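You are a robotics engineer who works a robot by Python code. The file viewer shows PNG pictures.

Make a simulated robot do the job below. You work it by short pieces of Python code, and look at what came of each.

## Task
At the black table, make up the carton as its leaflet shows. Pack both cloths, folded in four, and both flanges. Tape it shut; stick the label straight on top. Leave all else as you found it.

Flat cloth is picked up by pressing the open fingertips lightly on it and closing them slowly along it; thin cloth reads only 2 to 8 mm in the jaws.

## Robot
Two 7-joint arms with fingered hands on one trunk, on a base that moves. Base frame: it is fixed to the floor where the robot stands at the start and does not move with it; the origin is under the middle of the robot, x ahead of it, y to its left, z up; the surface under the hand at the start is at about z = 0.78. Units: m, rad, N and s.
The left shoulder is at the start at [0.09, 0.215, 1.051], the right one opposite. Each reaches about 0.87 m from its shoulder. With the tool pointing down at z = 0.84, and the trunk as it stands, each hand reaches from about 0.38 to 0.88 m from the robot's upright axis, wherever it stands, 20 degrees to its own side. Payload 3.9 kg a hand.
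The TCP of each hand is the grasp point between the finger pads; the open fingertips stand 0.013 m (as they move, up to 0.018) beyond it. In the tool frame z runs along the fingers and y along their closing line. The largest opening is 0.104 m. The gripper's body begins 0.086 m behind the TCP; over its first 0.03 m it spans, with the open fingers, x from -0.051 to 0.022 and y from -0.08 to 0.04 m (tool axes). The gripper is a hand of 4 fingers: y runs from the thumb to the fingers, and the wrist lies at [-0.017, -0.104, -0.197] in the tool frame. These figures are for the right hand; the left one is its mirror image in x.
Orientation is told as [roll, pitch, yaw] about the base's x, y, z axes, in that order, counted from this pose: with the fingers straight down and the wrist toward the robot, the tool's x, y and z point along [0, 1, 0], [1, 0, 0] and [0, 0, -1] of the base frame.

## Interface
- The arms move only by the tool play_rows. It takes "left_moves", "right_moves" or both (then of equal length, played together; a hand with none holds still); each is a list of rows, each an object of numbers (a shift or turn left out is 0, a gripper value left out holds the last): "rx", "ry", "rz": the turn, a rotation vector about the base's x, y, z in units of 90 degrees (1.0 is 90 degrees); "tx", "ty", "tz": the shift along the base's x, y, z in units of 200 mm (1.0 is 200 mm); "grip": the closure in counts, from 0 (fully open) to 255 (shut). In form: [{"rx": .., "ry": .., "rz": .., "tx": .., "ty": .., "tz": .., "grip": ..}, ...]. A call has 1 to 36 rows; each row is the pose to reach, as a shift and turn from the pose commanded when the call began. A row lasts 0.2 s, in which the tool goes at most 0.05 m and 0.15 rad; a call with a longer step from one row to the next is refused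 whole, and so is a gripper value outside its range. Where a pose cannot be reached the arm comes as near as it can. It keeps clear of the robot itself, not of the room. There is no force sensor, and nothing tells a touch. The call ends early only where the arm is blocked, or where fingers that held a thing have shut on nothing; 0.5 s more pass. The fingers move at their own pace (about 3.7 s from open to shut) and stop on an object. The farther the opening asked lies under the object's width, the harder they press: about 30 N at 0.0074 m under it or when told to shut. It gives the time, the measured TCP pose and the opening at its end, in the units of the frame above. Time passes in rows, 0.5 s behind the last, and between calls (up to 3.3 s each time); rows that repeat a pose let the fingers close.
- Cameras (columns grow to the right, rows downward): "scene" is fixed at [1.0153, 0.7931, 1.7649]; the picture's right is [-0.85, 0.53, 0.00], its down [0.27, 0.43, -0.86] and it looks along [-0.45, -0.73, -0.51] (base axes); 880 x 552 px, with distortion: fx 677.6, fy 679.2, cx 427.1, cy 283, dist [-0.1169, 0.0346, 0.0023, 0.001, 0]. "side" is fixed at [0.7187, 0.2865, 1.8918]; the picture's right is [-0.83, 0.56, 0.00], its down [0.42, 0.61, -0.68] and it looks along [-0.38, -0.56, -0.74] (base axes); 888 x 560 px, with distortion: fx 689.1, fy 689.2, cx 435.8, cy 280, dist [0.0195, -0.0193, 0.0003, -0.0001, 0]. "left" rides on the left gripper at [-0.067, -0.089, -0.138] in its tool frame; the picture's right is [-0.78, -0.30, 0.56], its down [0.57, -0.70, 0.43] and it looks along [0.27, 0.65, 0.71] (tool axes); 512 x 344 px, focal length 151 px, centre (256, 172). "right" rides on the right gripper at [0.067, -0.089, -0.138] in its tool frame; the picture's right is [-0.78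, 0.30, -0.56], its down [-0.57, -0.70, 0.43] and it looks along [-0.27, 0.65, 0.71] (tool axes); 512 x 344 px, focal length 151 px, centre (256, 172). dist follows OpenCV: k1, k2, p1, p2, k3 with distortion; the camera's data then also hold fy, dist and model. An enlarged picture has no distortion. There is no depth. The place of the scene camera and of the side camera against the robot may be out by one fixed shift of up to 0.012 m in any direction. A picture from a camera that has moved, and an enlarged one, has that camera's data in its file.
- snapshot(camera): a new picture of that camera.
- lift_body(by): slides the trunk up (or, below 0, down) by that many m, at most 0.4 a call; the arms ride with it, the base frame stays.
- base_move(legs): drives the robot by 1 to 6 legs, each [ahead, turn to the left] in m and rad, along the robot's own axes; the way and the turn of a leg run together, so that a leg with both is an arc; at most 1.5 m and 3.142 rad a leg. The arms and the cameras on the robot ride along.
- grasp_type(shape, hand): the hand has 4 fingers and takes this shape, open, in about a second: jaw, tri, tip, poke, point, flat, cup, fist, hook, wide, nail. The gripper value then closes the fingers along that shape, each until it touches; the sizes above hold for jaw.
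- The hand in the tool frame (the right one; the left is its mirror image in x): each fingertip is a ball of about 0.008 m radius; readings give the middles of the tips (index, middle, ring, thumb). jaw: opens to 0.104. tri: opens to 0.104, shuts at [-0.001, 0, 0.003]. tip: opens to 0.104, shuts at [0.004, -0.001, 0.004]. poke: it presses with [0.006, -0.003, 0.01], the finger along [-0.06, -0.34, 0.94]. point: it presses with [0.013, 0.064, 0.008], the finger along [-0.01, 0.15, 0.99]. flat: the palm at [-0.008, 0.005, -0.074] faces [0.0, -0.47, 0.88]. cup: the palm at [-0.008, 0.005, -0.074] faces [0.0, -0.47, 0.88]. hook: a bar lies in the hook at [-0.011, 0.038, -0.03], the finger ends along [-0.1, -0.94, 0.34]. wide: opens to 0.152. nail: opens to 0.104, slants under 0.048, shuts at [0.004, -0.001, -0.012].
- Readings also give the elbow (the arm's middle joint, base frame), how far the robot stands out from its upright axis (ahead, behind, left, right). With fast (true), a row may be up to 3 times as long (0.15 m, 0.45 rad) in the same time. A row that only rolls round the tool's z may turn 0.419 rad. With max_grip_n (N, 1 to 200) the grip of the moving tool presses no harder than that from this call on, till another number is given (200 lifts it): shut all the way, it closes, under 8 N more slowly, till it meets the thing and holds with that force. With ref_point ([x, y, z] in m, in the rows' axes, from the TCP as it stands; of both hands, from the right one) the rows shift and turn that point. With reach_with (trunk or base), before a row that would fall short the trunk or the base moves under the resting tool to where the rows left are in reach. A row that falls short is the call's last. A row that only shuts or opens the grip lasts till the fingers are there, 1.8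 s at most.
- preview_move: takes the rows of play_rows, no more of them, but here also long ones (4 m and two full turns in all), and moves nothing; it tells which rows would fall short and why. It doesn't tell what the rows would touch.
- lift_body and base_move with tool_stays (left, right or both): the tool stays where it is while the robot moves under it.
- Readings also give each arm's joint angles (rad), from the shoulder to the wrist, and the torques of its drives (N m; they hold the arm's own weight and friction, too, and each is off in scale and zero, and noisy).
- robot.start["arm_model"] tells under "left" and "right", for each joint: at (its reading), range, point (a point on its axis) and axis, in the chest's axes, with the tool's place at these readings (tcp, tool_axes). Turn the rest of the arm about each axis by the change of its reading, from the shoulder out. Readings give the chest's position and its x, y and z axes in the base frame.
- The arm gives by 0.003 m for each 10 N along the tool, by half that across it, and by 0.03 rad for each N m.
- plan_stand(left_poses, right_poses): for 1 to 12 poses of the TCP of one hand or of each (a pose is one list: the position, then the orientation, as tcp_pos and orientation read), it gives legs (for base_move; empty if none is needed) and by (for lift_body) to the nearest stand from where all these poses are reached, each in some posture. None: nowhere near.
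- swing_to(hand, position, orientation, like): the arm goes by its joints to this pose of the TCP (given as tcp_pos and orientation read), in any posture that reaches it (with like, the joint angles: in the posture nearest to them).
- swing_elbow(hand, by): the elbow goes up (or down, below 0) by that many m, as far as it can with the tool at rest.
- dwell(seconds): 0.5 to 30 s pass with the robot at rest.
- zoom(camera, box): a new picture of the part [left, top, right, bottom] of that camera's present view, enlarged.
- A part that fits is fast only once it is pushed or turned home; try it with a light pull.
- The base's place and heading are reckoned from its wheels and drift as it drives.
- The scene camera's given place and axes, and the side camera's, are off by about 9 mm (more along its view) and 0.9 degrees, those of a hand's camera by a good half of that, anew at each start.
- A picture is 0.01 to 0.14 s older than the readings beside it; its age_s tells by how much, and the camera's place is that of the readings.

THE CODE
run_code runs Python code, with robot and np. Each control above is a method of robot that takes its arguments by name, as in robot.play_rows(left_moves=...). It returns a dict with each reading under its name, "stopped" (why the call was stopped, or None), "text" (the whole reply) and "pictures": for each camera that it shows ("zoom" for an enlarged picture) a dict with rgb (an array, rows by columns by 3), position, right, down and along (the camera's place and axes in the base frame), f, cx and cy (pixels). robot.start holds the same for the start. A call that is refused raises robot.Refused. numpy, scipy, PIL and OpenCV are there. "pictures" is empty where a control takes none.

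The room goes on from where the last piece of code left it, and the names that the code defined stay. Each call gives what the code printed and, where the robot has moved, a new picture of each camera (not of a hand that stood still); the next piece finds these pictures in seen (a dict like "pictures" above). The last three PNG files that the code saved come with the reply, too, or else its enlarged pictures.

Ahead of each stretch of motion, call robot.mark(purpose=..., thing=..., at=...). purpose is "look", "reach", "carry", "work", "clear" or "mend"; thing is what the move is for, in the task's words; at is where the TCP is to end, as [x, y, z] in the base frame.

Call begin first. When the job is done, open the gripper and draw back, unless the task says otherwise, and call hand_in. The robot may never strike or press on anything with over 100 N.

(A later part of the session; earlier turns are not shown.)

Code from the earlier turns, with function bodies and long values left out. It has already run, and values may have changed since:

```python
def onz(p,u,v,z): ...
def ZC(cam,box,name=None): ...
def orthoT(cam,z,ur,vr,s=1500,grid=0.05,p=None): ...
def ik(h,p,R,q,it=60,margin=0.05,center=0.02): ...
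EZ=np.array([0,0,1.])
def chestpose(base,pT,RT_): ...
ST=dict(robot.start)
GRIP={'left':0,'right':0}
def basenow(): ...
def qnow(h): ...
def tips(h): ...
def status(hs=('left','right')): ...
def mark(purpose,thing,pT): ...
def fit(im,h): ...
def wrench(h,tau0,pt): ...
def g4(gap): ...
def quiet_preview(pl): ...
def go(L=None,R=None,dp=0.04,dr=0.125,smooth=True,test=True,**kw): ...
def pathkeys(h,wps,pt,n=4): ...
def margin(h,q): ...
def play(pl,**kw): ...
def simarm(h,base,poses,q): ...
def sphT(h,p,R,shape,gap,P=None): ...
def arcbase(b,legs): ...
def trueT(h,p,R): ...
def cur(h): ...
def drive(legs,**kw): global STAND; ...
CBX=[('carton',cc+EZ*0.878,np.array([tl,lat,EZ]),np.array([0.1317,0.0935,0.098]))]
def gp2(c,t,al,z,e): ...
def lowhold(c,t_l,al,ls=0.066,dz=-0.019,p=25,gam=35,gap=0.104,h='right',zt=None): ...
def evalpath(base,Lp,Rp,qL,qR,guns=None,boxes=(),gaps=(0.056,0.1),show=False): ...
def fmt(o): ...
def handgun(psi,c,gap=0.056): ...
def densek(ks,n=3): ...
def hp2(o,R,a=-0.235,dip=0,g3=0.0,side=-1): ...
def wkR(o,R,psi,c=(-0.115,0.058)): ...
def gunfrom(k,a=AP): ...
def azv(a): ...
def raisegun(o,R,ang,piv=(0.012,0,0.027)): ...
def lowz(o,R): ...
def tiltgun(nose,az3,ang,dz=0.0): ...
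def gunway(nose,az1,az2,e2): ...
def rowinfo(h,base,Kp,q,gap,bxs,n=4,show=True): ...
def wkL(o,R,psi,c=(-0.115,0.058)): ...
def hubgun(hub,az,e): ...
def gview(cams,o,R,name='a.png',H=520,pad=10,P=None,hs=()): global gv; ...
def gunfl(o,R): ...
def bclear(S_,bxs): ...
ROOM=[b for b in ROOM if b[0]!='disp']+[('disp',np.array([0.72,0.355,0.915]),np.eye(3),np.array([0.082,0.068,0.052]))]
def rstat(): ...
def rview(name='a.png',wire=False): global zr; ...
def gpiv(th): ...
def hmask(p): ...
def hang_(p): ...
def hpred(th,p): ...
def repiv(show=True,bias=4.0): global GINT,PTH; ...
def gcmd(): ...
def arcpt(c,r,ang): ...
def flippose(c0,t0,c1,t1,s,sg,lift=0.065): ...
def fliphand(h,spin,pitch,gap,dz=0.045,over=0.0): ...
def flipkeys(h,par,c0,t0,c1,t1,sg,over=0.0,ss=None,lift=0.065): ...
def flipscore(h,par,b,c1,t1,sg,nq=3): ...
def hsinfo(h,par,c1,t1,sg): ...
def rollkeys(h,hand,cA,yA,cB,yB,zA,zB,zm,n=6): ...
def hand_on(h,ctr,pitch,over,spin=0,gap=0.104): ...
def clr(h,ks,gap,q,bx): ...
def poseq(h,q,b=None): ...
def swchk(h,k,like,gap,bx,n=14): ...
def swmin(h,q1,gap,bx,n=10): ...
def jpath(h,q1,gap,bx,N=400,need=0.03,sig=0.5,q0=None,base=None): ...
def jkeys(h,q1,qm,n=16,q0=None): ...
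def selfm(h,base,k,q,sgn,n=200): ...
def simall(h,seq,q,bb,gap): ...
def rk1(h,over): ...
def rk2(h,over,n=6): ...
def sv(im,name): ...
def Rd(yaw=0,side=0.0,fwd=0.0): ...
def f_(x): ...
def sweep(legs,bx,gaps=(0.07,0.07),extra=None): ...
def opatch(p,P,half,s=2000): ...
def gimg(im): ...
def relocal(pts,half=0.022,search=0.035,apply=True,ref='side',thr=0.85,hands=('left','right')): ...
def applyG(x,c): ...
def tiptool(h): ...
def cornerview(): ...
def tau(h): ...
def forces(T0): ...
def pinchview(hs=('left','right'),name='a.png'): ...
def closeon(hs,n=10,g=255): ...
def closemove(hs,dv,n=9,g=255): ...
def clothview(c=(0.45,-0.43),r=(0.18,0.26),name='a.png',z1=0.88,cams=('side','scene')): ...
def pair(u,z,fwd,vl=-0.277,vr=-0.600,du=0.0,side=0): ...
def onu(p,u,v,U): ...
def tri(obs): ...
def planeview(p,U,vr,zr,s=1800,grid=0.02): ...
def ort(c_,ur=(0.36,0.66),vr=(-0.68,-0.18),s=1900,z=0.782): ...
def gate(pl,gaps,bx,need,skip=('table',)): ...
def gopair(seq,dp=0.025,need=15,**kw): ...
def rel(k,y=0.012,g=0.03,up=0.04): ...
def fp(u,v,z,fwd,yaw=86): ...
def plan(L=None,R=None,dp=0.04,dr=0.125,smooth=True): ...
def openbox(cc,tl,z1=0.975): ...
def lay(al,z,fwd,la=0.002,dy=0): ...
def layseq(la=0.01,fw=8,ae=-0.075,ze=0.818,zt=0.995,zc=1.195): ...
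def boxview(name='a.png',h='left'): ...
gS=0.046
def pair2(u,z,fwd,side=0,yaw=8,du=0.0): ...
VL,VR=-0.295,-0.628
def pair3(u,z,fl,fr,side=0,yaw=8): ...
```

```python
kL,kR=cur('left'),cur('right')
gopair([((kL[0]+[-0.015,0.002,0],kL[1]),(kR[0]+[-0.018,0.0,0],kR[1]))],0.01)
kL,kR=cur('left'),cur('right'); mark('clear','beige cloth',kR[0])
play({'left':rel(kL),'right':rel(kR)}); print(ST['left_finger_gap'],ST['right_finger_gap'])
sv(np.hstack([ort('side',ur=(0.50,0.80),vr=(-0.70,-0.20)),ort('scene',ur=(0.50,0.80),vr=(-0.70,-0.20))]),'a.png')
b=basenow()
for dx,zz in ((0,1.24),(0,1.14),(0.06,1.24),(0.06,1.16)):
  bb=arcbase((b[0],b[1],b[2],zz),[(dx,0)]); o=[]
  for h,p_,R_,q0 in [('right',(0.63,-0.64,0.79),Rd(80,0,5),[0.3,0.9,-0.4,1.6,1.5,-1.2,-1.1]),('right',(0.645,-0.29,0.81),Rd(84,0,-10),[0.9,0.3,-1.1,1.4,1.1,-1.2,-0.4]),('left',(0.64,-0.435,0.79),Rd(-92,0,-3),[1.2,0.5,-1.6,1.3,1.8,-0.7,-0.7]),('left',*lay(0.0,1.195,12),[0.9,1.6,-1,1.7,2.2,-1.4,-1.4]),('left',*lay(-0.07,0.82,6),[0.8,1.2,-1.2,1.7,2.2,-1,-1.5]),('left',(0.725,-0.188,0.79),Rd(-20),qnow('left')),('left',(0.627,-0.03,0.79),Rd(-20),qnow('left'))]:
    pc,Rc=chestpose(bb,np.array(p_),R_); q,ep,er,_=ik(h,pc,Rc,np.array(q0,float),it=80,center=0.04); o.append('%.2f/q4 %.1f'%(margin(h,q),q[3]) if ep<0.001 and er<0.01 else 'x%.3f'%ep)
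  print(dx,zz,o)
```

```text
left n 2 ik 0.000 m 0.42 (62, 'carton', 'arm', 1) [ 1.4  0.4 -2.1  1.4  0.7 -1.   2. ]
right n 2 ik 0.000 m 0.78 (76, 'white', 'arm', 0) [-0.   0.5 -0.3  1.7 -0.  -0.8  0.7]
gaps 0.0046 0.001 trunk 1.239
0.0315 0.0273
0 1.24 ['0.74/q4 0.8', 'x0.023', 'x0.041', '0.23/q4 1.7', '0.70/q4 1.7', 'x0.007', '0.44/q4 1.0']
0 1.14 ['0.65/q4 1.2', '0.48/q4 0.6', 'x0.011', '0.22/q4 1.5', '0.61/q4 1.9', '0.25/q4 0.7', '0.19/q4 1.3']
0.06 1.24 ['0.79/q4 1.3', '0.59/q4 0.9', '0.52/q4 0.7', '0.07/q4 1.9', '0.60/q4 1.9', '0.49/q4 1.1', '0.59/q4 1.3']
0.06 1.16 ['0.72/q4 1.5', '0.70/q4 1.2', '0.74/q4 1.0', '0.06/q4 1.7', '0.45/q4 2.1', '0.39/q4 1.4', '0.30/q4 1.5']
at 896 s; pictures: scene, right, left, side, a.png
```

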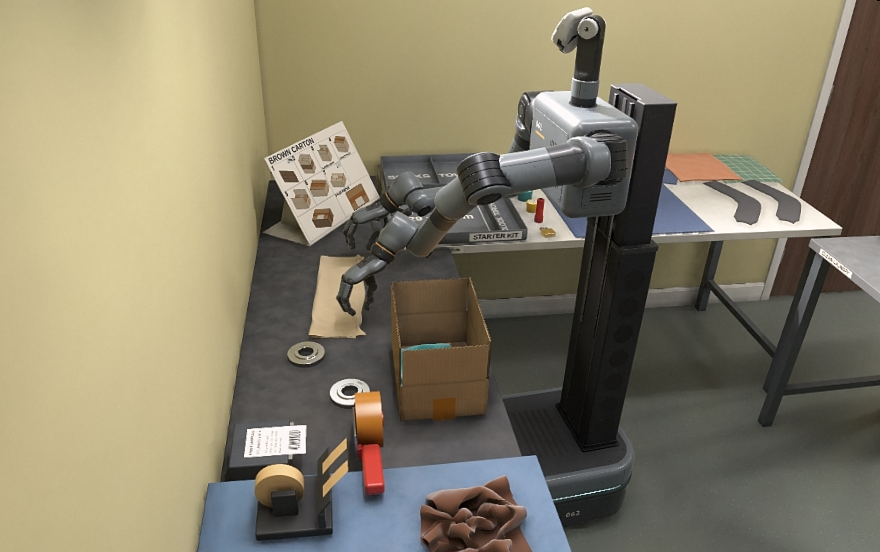

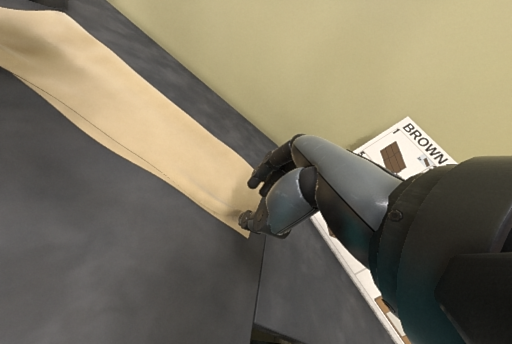

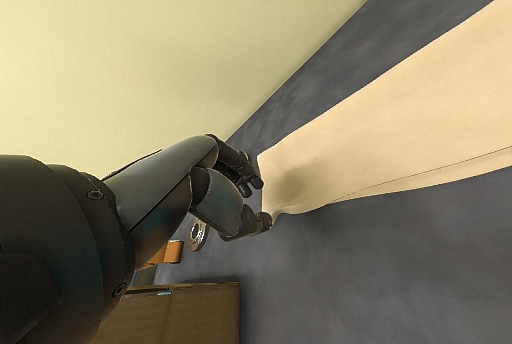

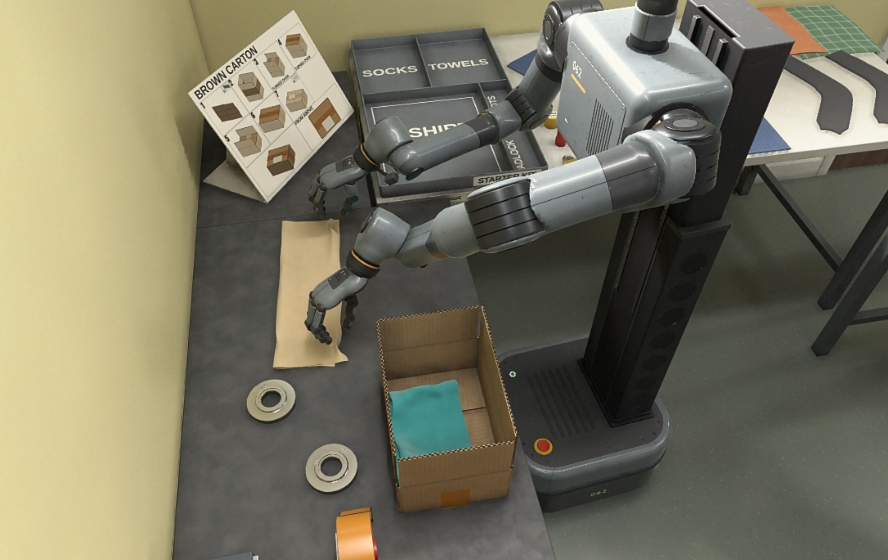

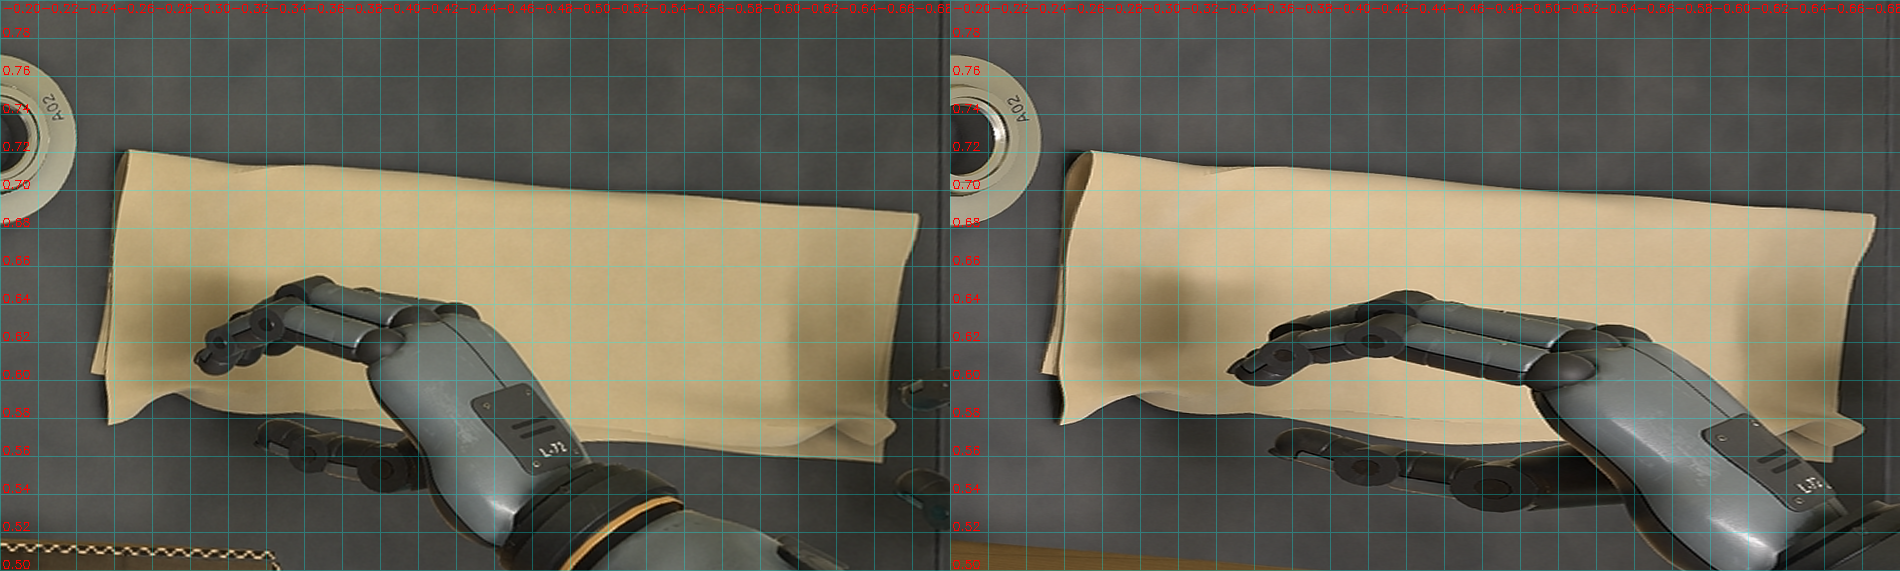

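```python
y_=azv(82); RR=Rd(82,0,5); PR_=np.array([0.618,-0.677,0.7905])+y_*(gS/2+0.0085); dF=azv(np.degrees(basenow()[2]))*0.055
Rk=pathkeys('right',[(np.array([0.57,-0.635,0.865]),Rd(40,0,8),g4(gS)),(PR_-dF+EZ*0.05,RR,g4(gS))],np.zeros(3))
L=pathkeys('left',[(np.array([0.59,-0.28,0.94]),Rd(-5,-5,8),g4(0.05)),(np.array([0.56,-0.16,1.04]),Rd(-40,0,12))],np.zeros(3))
pl=plan(L,Rk)
if gate(pl,0.046,ROOM+CBX,15):
    mark('reach','beige cloth (second fold)',PR_); play(pl)
    s_=sweep([[0.055,0]],[b_ for b_ in ROOM if b_[0]!='table']+CBX,(0.05,0.046)); print(s_)
    if s_[0][0]>20:
        drive([[0.055,0.0]]); status()
        rl=relocal([(0.7249,-0.1882,0.794),(0.6268,-0.0299,0.794),(0.557,-0.664,0.782),(0.72,-0.267,0.79)],search=0.015,apply=False)
        sv(np.hstack([ort('left',(0.54,0.76),(-0.46,-0.2),3000),ort('right',(0.50,0.72),(-0.72,-0.46),3000)]),'a.png')
```

```text
left n 13 ik 0.000 m 0.44 (35, 'carton', 'th', 9) [ 1.8  1.5 -2.   2.   1.8 -0.3 -0.1]
right n 13 ik 0.000 m 0.60 (83, 'white', 'th', 0) [ 0.5  0.9 -0.5  1.4  1.7 -1.2 -1.2]
[(53, 'carton', 'th', 'left'), (56, 'carton', 'th', 'left'), (59, 'carton', 'th', 'left')]
base [ 0.033 -0.398  0.084  1.239]
t 901.0 base [ 0.033 -0.398  0.084  1.239]
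left tcp [ 0.6173 -0.1569  1.0381] err [0. 0. 0.] mm [0. 0. 0.] gap 0.049 q [ 2.04  1.36 -2.51  1.91  0.4   0.16  1.36] tau [15.51, -1.37, 6.96, -1.01, -0.15, 0.67, -0.07]
right tcp [ 0.6243 -0.646   0.8383] err [0. 0. 0.] mm [0. 0. 0.] gap 0.0434 q [ 0.46  0.92 -0.45  1.39  1.7  -1.23 -1.23] tau [15.02, 9.49, 8.93, 3.87, 0.14, 0.15, 0.08]
left [ 0.725 -0.188] 0.95 [ 0.5 -2.5] 
right [ 0.725 -0.188] 0.83 [0.  7.5] x
left [ 0.627 -0.03 ] 0.92 [ 0.  -1.5] 
right [ 0.627 -0.03 ] 0.70 [-0.5  8. ] x
left [ 0.557 -0.664] 0.96 [ 0.  -7.5] 
right [ 0.557 -0.664] 0.83 [-3.  0.] x
left [ 0.72  -0.267] 0.98 [ 1.5 -4. ] 
right [ 0.72  -0.267] 0.94 [1.5 8.5] 
shift [-0.7  2.6] deg -0.03 res [-0.1  0.1 -0.5  1.1 -0.9 -4.8  0.8 -1.4  0.8 11.1]
at 901 s; pictures: scene, right, left, side, a.png
```

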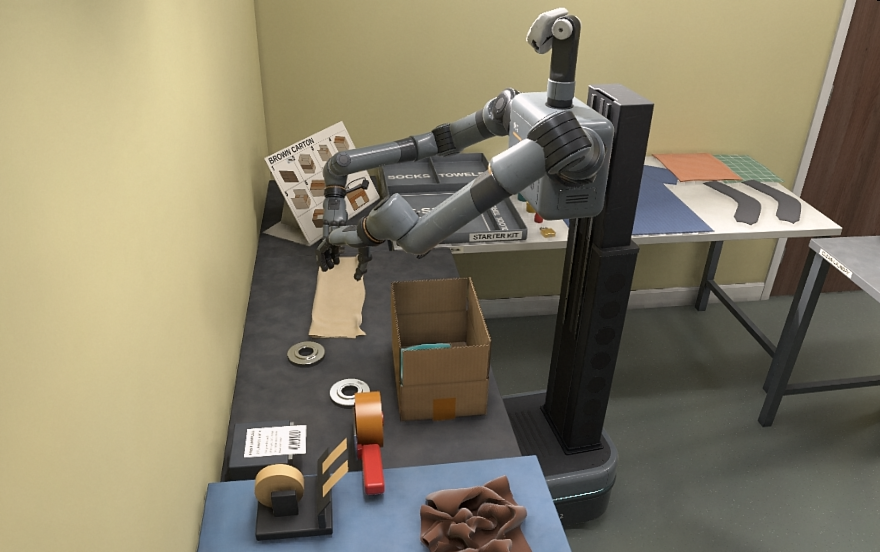

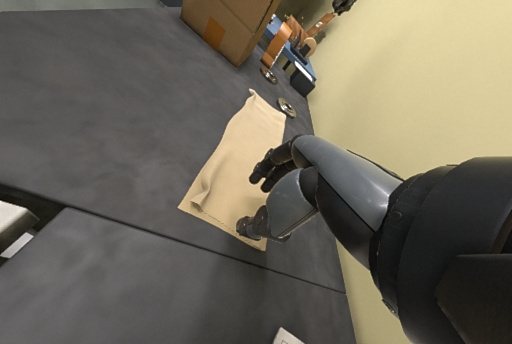

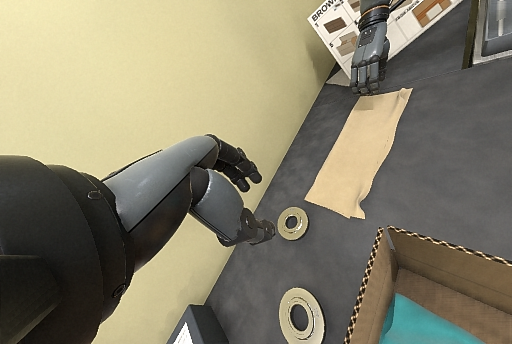

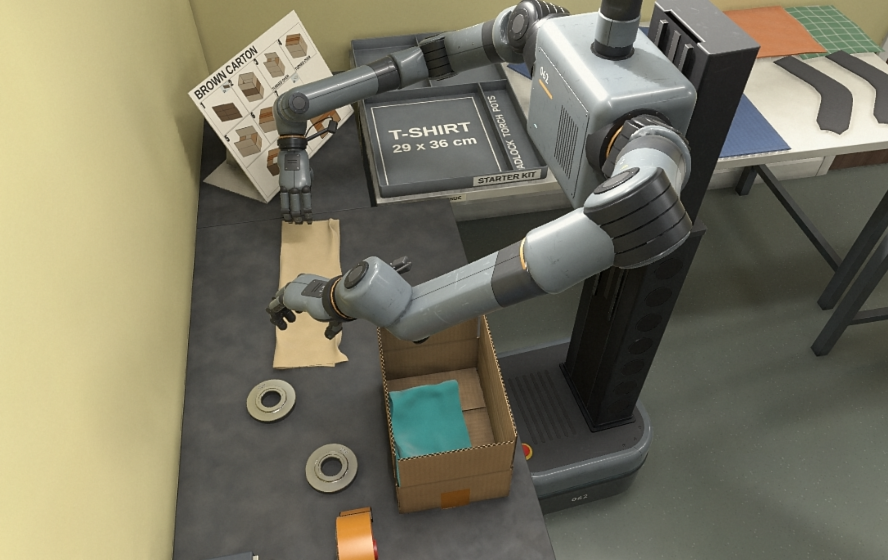

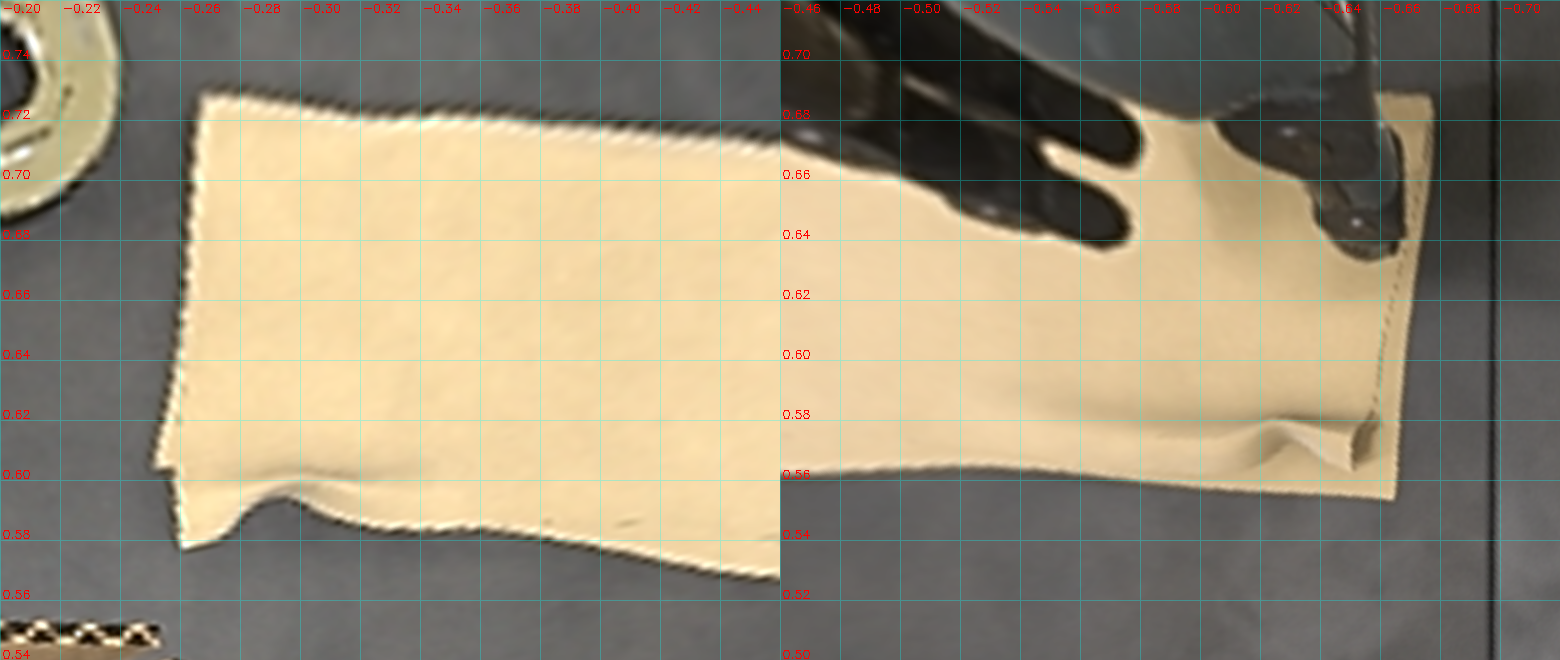

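```python
y_=azv(84); RR=Rd(84,0,5); PR_=np.array([0.614,-0.677,0.7905])+y_*(gS/2+0.0075)
T0={'right':tau('right')}
go(None,[(PR_+EZ*0.012,RR),(PR_,RR)],0.014); forces(T0); print(np.round(tips('right'),4))
mark('work','pinch the beige cloth',PR_)
closemove(['right'],{'right':y_*0.004},n=12); forces(T0); print(np.round(tips('right'),4)); pinchview(('right',))
```

```text
right F [ 0.3  1.7 -8.7] err [-2.2 -0.1  5.8] z 0.7963 gap 0.0437
[[ 0.6081 -0.6159  0.7944]
 [ 0.6296 -0.6183  0.7952]
 [ 0.6503 -0.6191  0.798 ]
 [ 0.6117 -0.6773  0.7907]]
right F [ 0.6  0.4 -4.6] err [-1.7 -0.   2.9] z 0.7934 gap 0.0053
[[ 0.6096 -0.6345  0.7923]
 [ 0.6285 -0.6328  0.7917]
 [ 0.6453 -0.6401  0.7928]
 [ 0.6172 -0.6403  0.7967]]
at 906 s; pictures: scene, right, side, a.png
```

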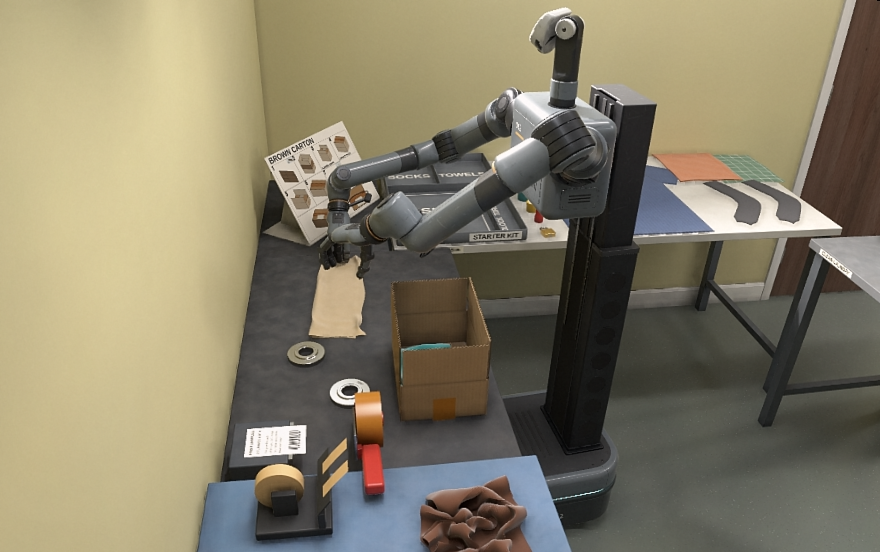

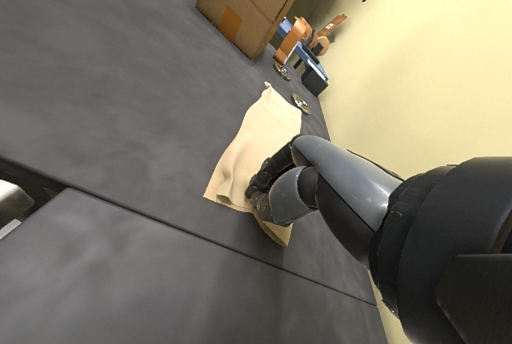

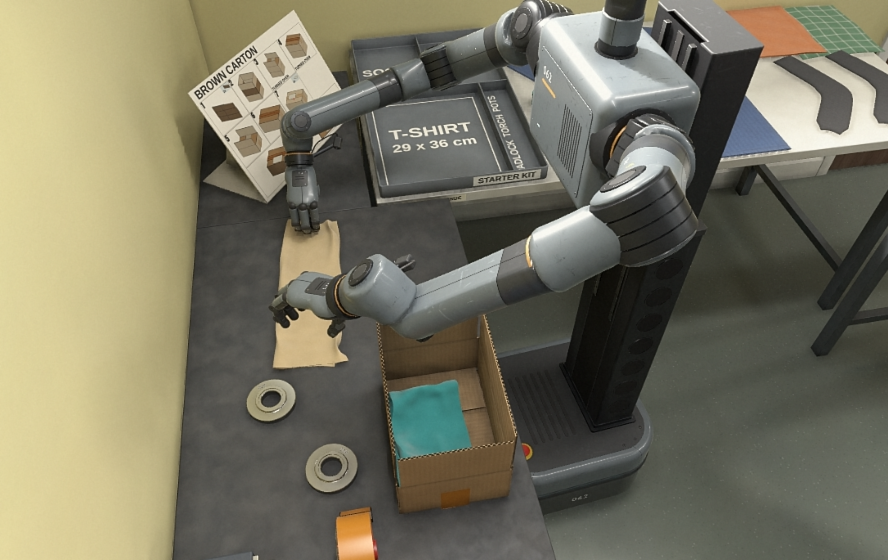

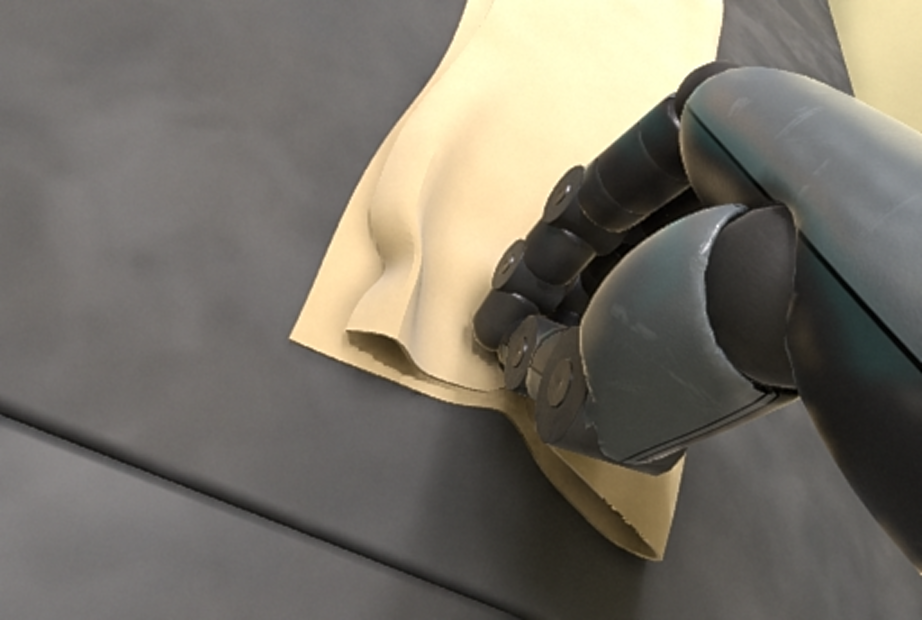

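```python
import inspect
status()
```

```text
t 906.4 base [ 0.03  -0.398  0.084  1.239]
left tcp [ 0.6136 -0.1568  1.0401] err [-3.6  0.1  2. ] mm [-0.1 -0.2  0. ] gap 0.049 q [ 2.04  1.36 -2.5   1.91  0.4   0.16  1.36] tau [14.27, -0.47, 6.92, -0.81, -0.06, 0.63, -0.24]
right tcp [ 0.6159 -0.6426  0.7934] err [-1.7 -0.   2.9] mm [ 0.1 -0.2  0.1] gap 0.0053 q [ 0.47  0.84 -0.49  1.27  1.67 -1.22 -1.35] tau [13.3, 8.74, 7.29, 3.54, -0.18, 0.21, 0.0]
at 906 s; pictures: none, as the robot has not moved
```

```python
k1=fp(0.618,-0.630,0.822,5,84)
mark('work','beige cloth',k1[0])
go(R=[k1],dp=0.015)
status(('right',))
pinchview(('right',),'a.png')
clothview(c=(0.63,-0.58),r=(0.11,0.13),name='b.png')
```

```text
t 907.6 base [ 0.03  -0.398  0.084  1.239]
right tcp [ 0.6161 -0.6302  0.8228] err [-1.9 -0.2  0.8] mm [ 0.1 -0.1 -0. ] gap 0.0024 q [ 0.46  0.88 -0.47  1.38  1.67 -1.23 -1.25] tau [15.39, 8.41, 8.7, 3.95, 0.13, 0.21, 0.01]
at 908 s; pictures: scene, right, side, a.png, b.png
```

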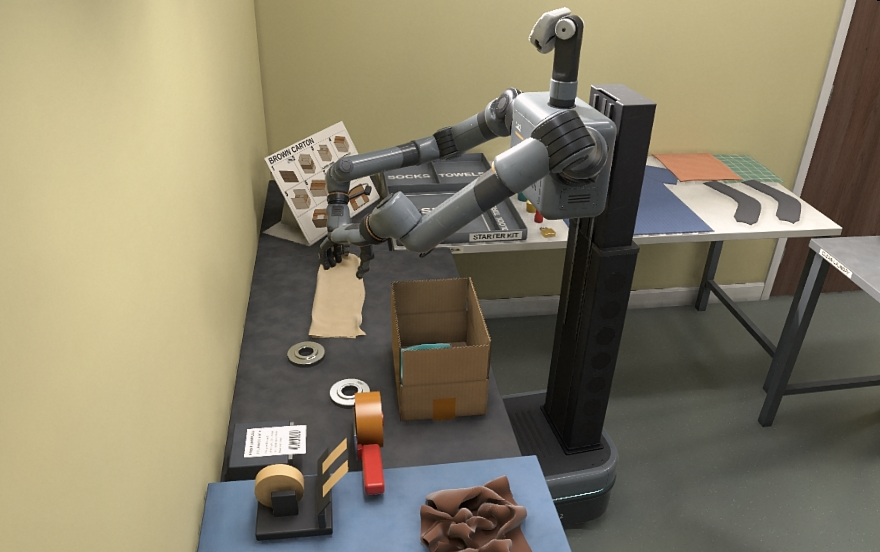

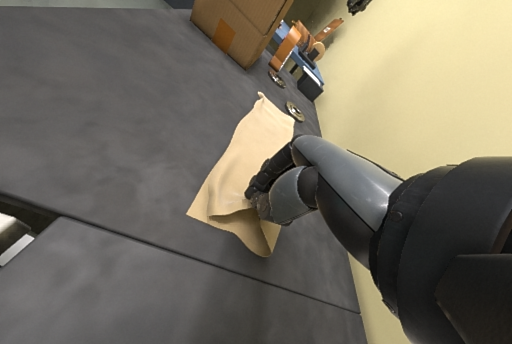

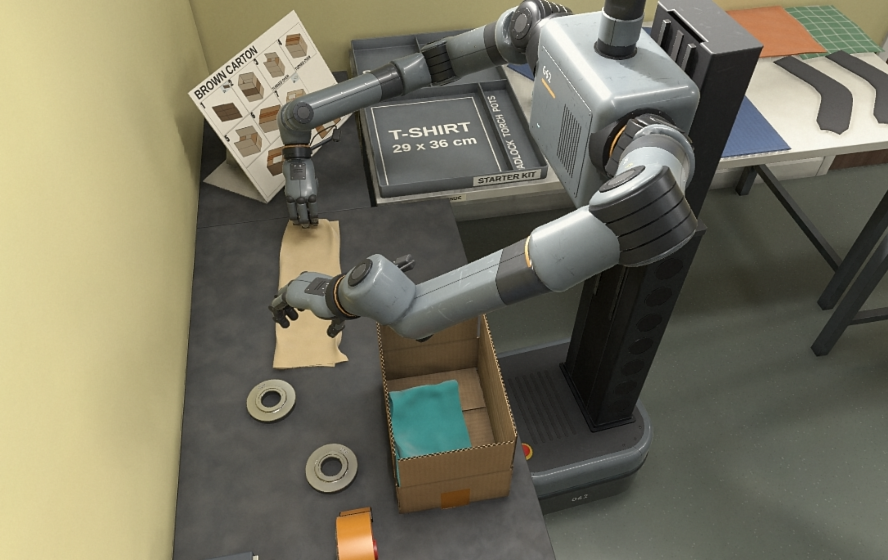

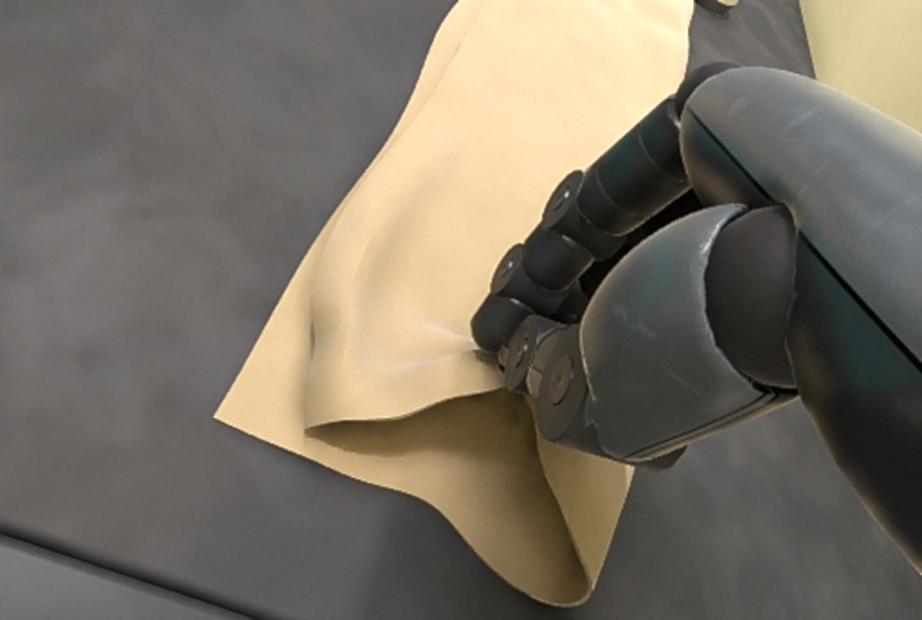

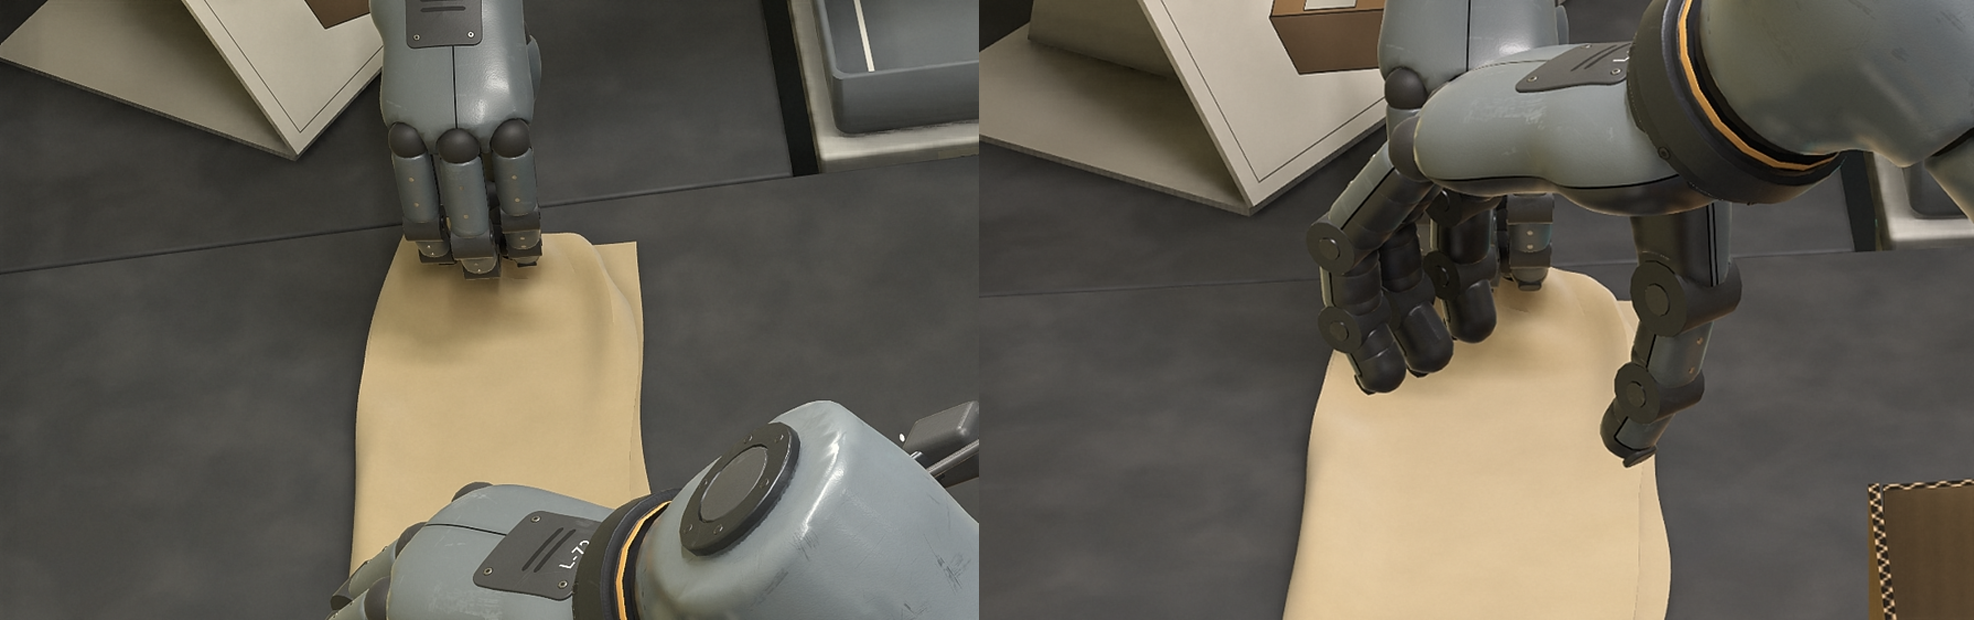

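```python
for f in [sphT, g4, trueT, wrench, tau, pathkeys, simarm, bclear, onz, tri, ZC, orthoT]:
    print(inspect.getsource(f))
print(np.round(ST['right_fingertips'],4)); print(np.round(ST['left_fingertips'],4), ST['left_finger_gap'])
print(np.round(tips('right'),4))
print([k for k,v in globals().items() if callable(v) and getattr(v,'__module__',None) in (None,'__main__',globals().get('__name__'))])
```

```text
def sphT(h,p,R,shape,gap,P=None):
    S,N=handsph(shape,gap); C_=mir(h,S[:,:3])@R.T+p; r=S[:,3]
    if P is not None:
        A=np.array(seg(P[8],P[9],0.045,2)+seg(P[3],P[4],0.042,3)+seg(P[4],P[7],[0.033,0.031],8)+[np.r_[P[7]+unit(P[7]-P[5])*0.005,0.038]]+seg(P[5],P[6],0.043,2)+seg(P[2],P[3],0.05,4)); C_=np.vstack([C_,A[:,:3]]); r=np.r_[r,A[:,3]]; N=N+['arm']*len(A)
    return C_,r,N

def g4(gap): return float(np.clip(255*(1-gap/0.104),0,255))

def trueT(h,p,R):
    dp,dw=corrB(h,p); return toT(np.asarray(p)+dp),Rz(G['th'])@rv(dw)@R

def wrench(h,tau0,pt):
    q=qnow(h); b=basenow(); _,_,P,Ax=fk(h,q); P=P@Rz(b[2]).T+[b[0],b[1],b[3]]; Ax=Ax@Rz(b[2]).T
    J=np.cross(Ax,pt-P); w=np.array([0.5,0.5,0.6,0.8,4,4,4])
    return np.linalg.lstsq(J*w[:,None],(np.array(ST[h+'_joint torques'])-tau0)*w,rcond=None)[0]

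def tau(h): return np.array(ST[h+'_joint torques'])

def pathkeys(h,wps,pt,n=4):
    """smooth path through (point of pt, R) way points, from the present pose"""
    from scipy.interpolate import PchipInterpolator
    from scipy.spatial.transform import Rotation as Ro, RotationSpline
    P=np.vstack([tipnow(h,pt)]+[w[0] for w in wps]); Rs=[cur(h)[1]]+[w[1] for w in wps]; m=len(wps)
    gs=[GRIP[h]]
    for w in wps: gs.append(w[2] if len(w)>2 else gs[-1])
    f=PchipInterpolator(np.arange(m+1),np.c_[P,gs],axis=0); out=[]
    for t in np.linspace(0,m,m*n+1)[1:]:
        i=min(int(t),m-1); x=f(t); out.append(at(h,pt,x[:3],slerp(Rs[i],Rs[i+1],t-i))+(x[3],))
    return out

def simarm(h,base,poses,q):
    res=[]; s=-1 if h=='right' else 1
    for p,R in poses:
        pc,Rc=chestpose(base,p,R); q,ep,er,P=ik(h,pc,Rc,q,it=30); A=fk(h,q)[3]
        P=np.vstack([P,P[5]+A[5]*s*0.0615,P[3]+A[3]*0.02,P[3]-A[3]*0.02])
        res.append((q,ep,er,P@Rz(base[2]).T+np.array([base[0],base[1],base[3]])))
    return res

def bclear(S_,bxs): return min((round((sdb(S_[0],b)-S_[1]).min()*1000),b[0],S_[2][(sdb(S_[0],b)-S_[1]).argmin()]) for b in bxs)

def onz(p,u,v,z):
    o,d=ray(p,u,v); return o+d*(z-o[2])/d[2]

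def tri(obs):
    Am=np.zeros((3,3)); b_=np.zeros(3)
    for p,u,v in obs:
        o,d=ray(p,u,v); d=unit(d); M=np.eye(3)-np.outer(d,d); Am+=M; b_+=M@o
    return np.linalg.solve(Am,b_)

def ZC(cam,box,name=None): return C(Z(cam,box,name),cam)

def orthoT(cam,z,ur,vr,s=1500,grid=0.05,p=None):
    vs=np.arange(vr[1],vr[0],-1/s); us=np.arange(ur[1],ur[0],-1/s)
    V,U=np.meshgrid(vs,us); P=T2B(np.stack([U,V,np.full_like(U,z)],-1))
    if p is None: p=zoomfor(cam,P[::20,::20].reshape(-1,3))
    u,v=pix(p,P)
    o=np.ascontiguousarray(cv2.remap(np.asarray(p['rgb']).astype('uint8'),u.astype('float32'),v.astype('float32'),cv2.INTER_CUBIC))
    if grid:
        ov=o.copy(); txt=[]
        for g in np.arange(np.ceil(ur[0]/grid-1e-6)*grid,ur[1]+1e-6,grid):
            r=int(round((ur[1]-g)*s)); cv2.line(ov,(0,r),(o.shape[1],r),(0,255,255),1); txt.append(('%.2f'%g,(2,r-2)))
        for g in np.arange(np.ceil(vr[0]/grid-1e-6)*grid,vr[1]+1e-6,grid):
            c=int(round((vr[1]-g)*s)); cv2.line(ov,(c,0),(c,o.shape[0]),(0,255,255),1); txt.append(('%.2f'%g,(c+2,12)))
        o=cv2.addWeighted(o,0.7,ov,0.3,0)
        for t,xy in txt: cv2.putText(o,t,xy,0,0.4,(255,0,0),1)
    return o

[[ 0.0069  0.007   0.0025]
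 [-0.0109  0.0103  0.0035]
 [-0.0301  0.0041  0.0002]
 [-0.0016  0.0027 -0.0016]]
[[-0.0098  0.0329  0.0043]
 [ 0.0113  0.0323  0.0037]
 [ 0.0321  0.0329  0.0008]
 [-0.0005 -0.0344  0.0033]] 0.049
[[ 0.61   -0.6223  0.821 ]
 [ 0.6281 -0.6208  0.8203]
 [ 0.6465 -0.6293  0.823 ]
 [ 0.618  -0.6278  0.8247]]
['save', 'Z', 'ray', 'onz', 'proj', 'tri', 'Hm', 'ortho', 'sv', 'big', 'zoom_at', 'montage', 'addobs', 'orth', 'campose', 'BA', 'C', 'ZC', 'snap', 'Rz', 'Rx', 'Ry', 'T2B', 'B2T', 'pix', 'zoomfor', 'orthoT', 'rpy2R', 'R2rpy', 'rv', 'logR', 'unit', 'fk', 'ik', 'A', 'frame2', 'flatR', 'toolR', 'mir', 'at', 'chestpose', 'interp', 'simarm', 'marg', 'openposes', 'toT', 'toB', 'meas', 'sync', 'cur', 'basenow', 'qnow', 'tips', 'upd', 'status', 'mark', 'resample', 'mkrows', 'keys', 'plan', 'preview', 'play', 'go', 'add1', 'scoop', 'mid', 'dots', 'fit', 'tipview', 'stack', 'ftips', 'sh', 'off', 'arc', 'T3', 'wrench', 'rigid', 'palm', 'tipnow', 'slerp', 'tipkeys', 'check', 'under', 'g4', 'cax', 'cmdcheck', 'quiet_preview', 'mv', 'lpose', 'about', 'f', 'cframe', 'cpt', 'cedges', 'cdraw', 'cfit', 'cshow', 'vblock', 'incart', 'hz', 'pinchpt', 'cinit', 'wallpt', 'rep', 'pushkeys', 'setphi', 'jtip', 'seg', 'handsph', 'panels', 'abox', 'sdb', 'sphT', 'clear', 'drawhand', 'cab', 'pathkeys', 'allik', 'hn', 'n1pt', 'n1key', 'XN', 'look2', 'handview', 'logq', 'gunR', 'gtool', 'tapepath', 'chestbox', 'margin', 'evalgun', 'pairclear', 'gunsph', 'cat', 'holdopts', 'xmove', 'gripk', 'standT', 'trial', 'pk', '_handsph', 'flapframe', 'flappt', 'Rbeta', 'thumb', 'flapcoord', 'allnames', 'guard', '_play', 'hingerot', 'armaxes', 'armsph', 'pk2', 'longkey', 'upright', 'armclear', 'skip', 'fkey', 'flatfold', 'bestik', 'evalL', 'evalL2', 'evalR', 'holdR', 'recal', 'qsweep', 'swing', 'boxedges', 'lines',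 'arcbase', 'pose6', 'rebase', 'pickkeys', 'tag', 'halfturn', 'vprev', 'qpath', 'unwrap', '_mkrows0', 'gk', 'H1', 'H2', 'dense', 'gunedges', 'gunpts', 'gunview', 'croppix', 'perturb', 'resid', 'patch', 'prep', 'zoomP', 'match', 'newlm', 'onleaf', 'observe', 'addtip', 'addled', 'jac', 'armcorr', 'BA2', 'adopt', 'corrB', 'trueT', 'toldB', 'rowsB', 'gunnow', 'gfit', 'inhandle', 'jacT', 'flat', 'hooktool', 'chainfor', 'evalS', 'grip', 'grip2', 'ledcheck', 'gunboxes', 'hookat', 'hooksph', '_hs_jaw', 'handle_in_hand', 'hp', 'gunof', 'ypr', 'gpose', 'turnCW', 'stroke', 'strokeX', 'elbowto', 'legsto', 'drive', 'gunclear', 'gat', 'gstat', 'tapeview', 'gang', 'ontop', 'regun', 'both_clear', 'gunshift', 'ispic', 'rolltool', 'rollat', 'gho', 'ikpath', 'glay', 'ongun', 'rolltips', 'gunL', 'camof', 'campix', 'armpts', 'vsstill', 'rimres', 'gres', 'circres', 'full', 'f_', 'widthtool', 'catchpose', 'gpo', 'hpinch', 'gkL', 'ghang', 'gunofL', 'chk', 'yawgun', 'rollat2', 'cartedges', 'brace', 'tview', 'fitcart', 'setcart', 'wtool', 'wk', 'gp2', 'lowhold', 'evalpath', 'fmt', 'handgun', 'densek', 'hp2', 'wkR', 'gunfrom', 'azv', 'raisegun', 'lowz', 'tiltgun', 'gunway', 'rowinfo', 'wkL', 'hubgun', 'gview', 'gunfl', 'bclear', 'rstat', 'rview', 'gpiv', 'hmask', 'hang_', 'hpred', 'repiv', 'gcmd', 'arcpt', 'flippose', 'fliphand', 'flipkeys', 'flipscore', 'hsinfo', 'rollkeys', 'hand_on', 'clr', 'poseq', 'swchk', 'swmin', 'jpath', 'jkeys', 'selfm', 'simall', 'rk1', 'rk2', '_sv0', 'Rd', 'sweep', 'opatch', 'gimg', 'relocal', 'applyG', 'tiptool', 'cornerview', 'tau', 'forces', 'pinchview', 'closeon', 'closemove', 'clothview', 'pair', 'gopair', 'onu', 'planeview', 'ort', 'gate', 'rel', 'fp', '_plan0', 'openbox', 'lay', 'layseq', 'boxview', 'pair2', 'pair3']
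at 908 s; pictures: none, as the robot has not moved
```

```python
ks=[fp(0.618,-0.642,0.808,4,84),fp(0.618,-0.650,0.800,3,84)]
kk=fp(0.618,-0.650,0.800,3,84)
mark('mend','beige cloth',kk[0])
pl={'right':[(fp(0.618,-0.636,0.816,5,84)+(255,)),(ks[0]+(255,)),(ks[1]+(255,))]+[(kk[0]+EZ*0.002*w,kk[1],255+(g4(0.052)-255)*w) for w in np.linspace(0.12,1,9)]}
print(quiet_preview(pl)[:40]); play(pl)
status(('right',))
pinchview(('right',),'a.png')
sv(np.hstack([fit(ort('right',(0.53,0.72),(-0.71,-0.56),3500),620),fit(ort('side',(0.53,0.72),(-0.71,-0.56),3500),620)]),'b.png')
print(np.round(tips('right'),4))
```

```text
every row is in reach
right fingertips a
t 911.9 base [ 0.03  -0.398  0.084  1.239]
right tcp [ 0.6165 -0.6497  0.8036] err [-1.6  0.3  1.6] mm [0.3 0.  0. ] gap 0.0497 q [ 0.47  0.87 -0.48  1.31  1.65 -1.23 -1.31] tau [15.18, 9.59, 8.47, 4.27, 0.11, 0.1, 0.07]
[[ 0.6107 -0.6159  0.802 ]
 [ 0.6314 -0.6181  0.802 ]
 [ 0.6525 -0.6199  0.804 ]
 [ 0.613  -0.6838  0.7982]]
at 912 s; pictures: scene, right, side, a.png, b.png
```

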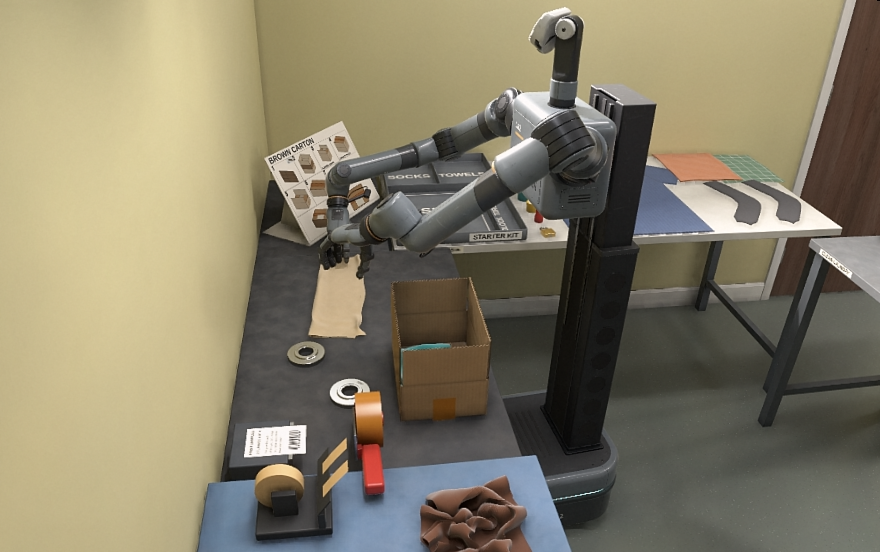

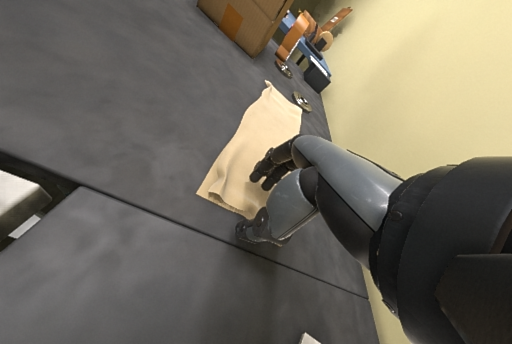

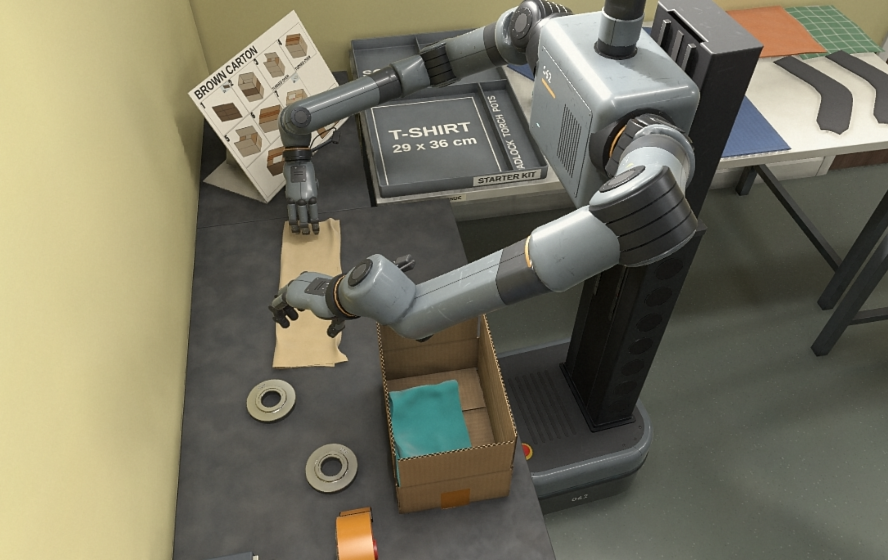

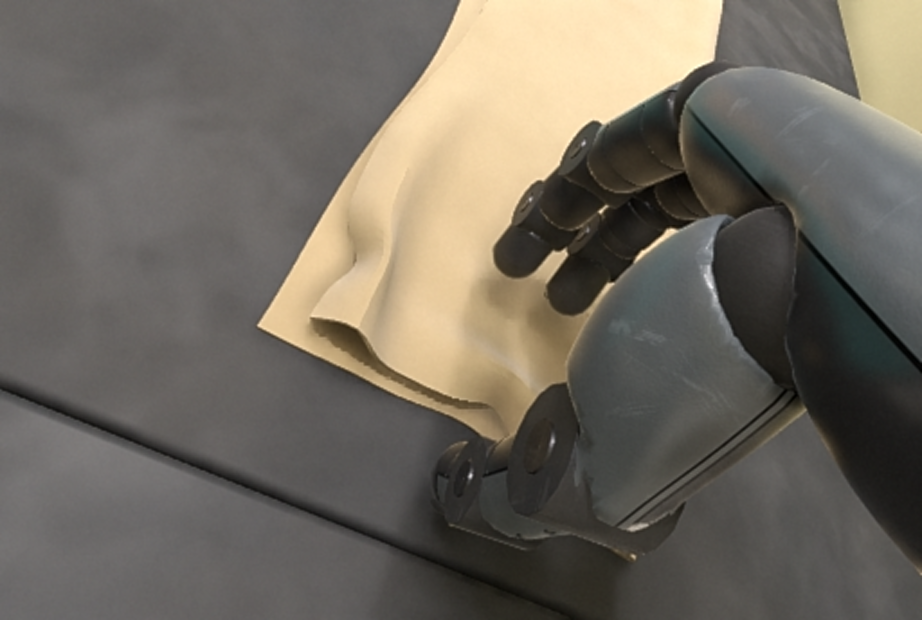

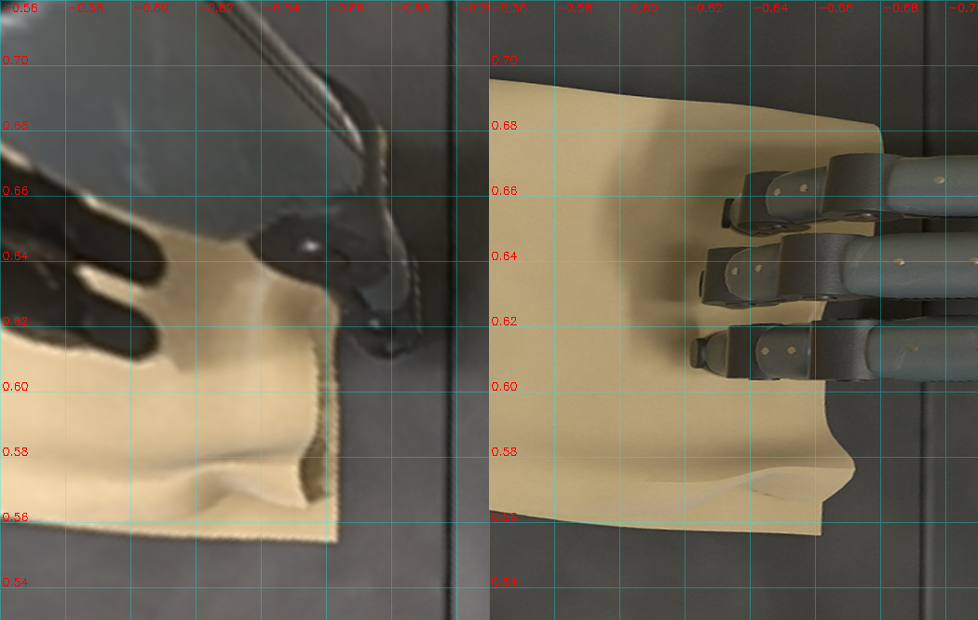

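```python
T0={'right':tau('right')}
kk=fp(0.620,-0.6445,0.7895,4,84)
mark('reach','beige cloth',kk[0])
g=g4(0.042)
pl={'right':[(fp(0.619,-0.647,0.798,3.5,84)+((GRIP['right']+g)/2,)),(fp(0.620,-0.645,0.794,4,84)+(g,)),(kk[0]+EZ*0.002,kk[1],g),kk+(g,)]}
play(pl); forces(T0); print(np.round(tips('right'),4))
pinchview(('right',),'a.png')
```

```text
right F [ 0.7 -1.3 -8.6] err [-1.5  2.2  5.4] z 0.7949 gap 0.0409
[[ 0.6122 -0.6132  0.7931]
 [ 0.6318 -0.6144  0.793 ]
 [ 0.653  -0.6173  0.7965]
 [ 0.6148 -0.6689  0.7899]]
at 913 s; pictures: scene, right, side, a.png
```

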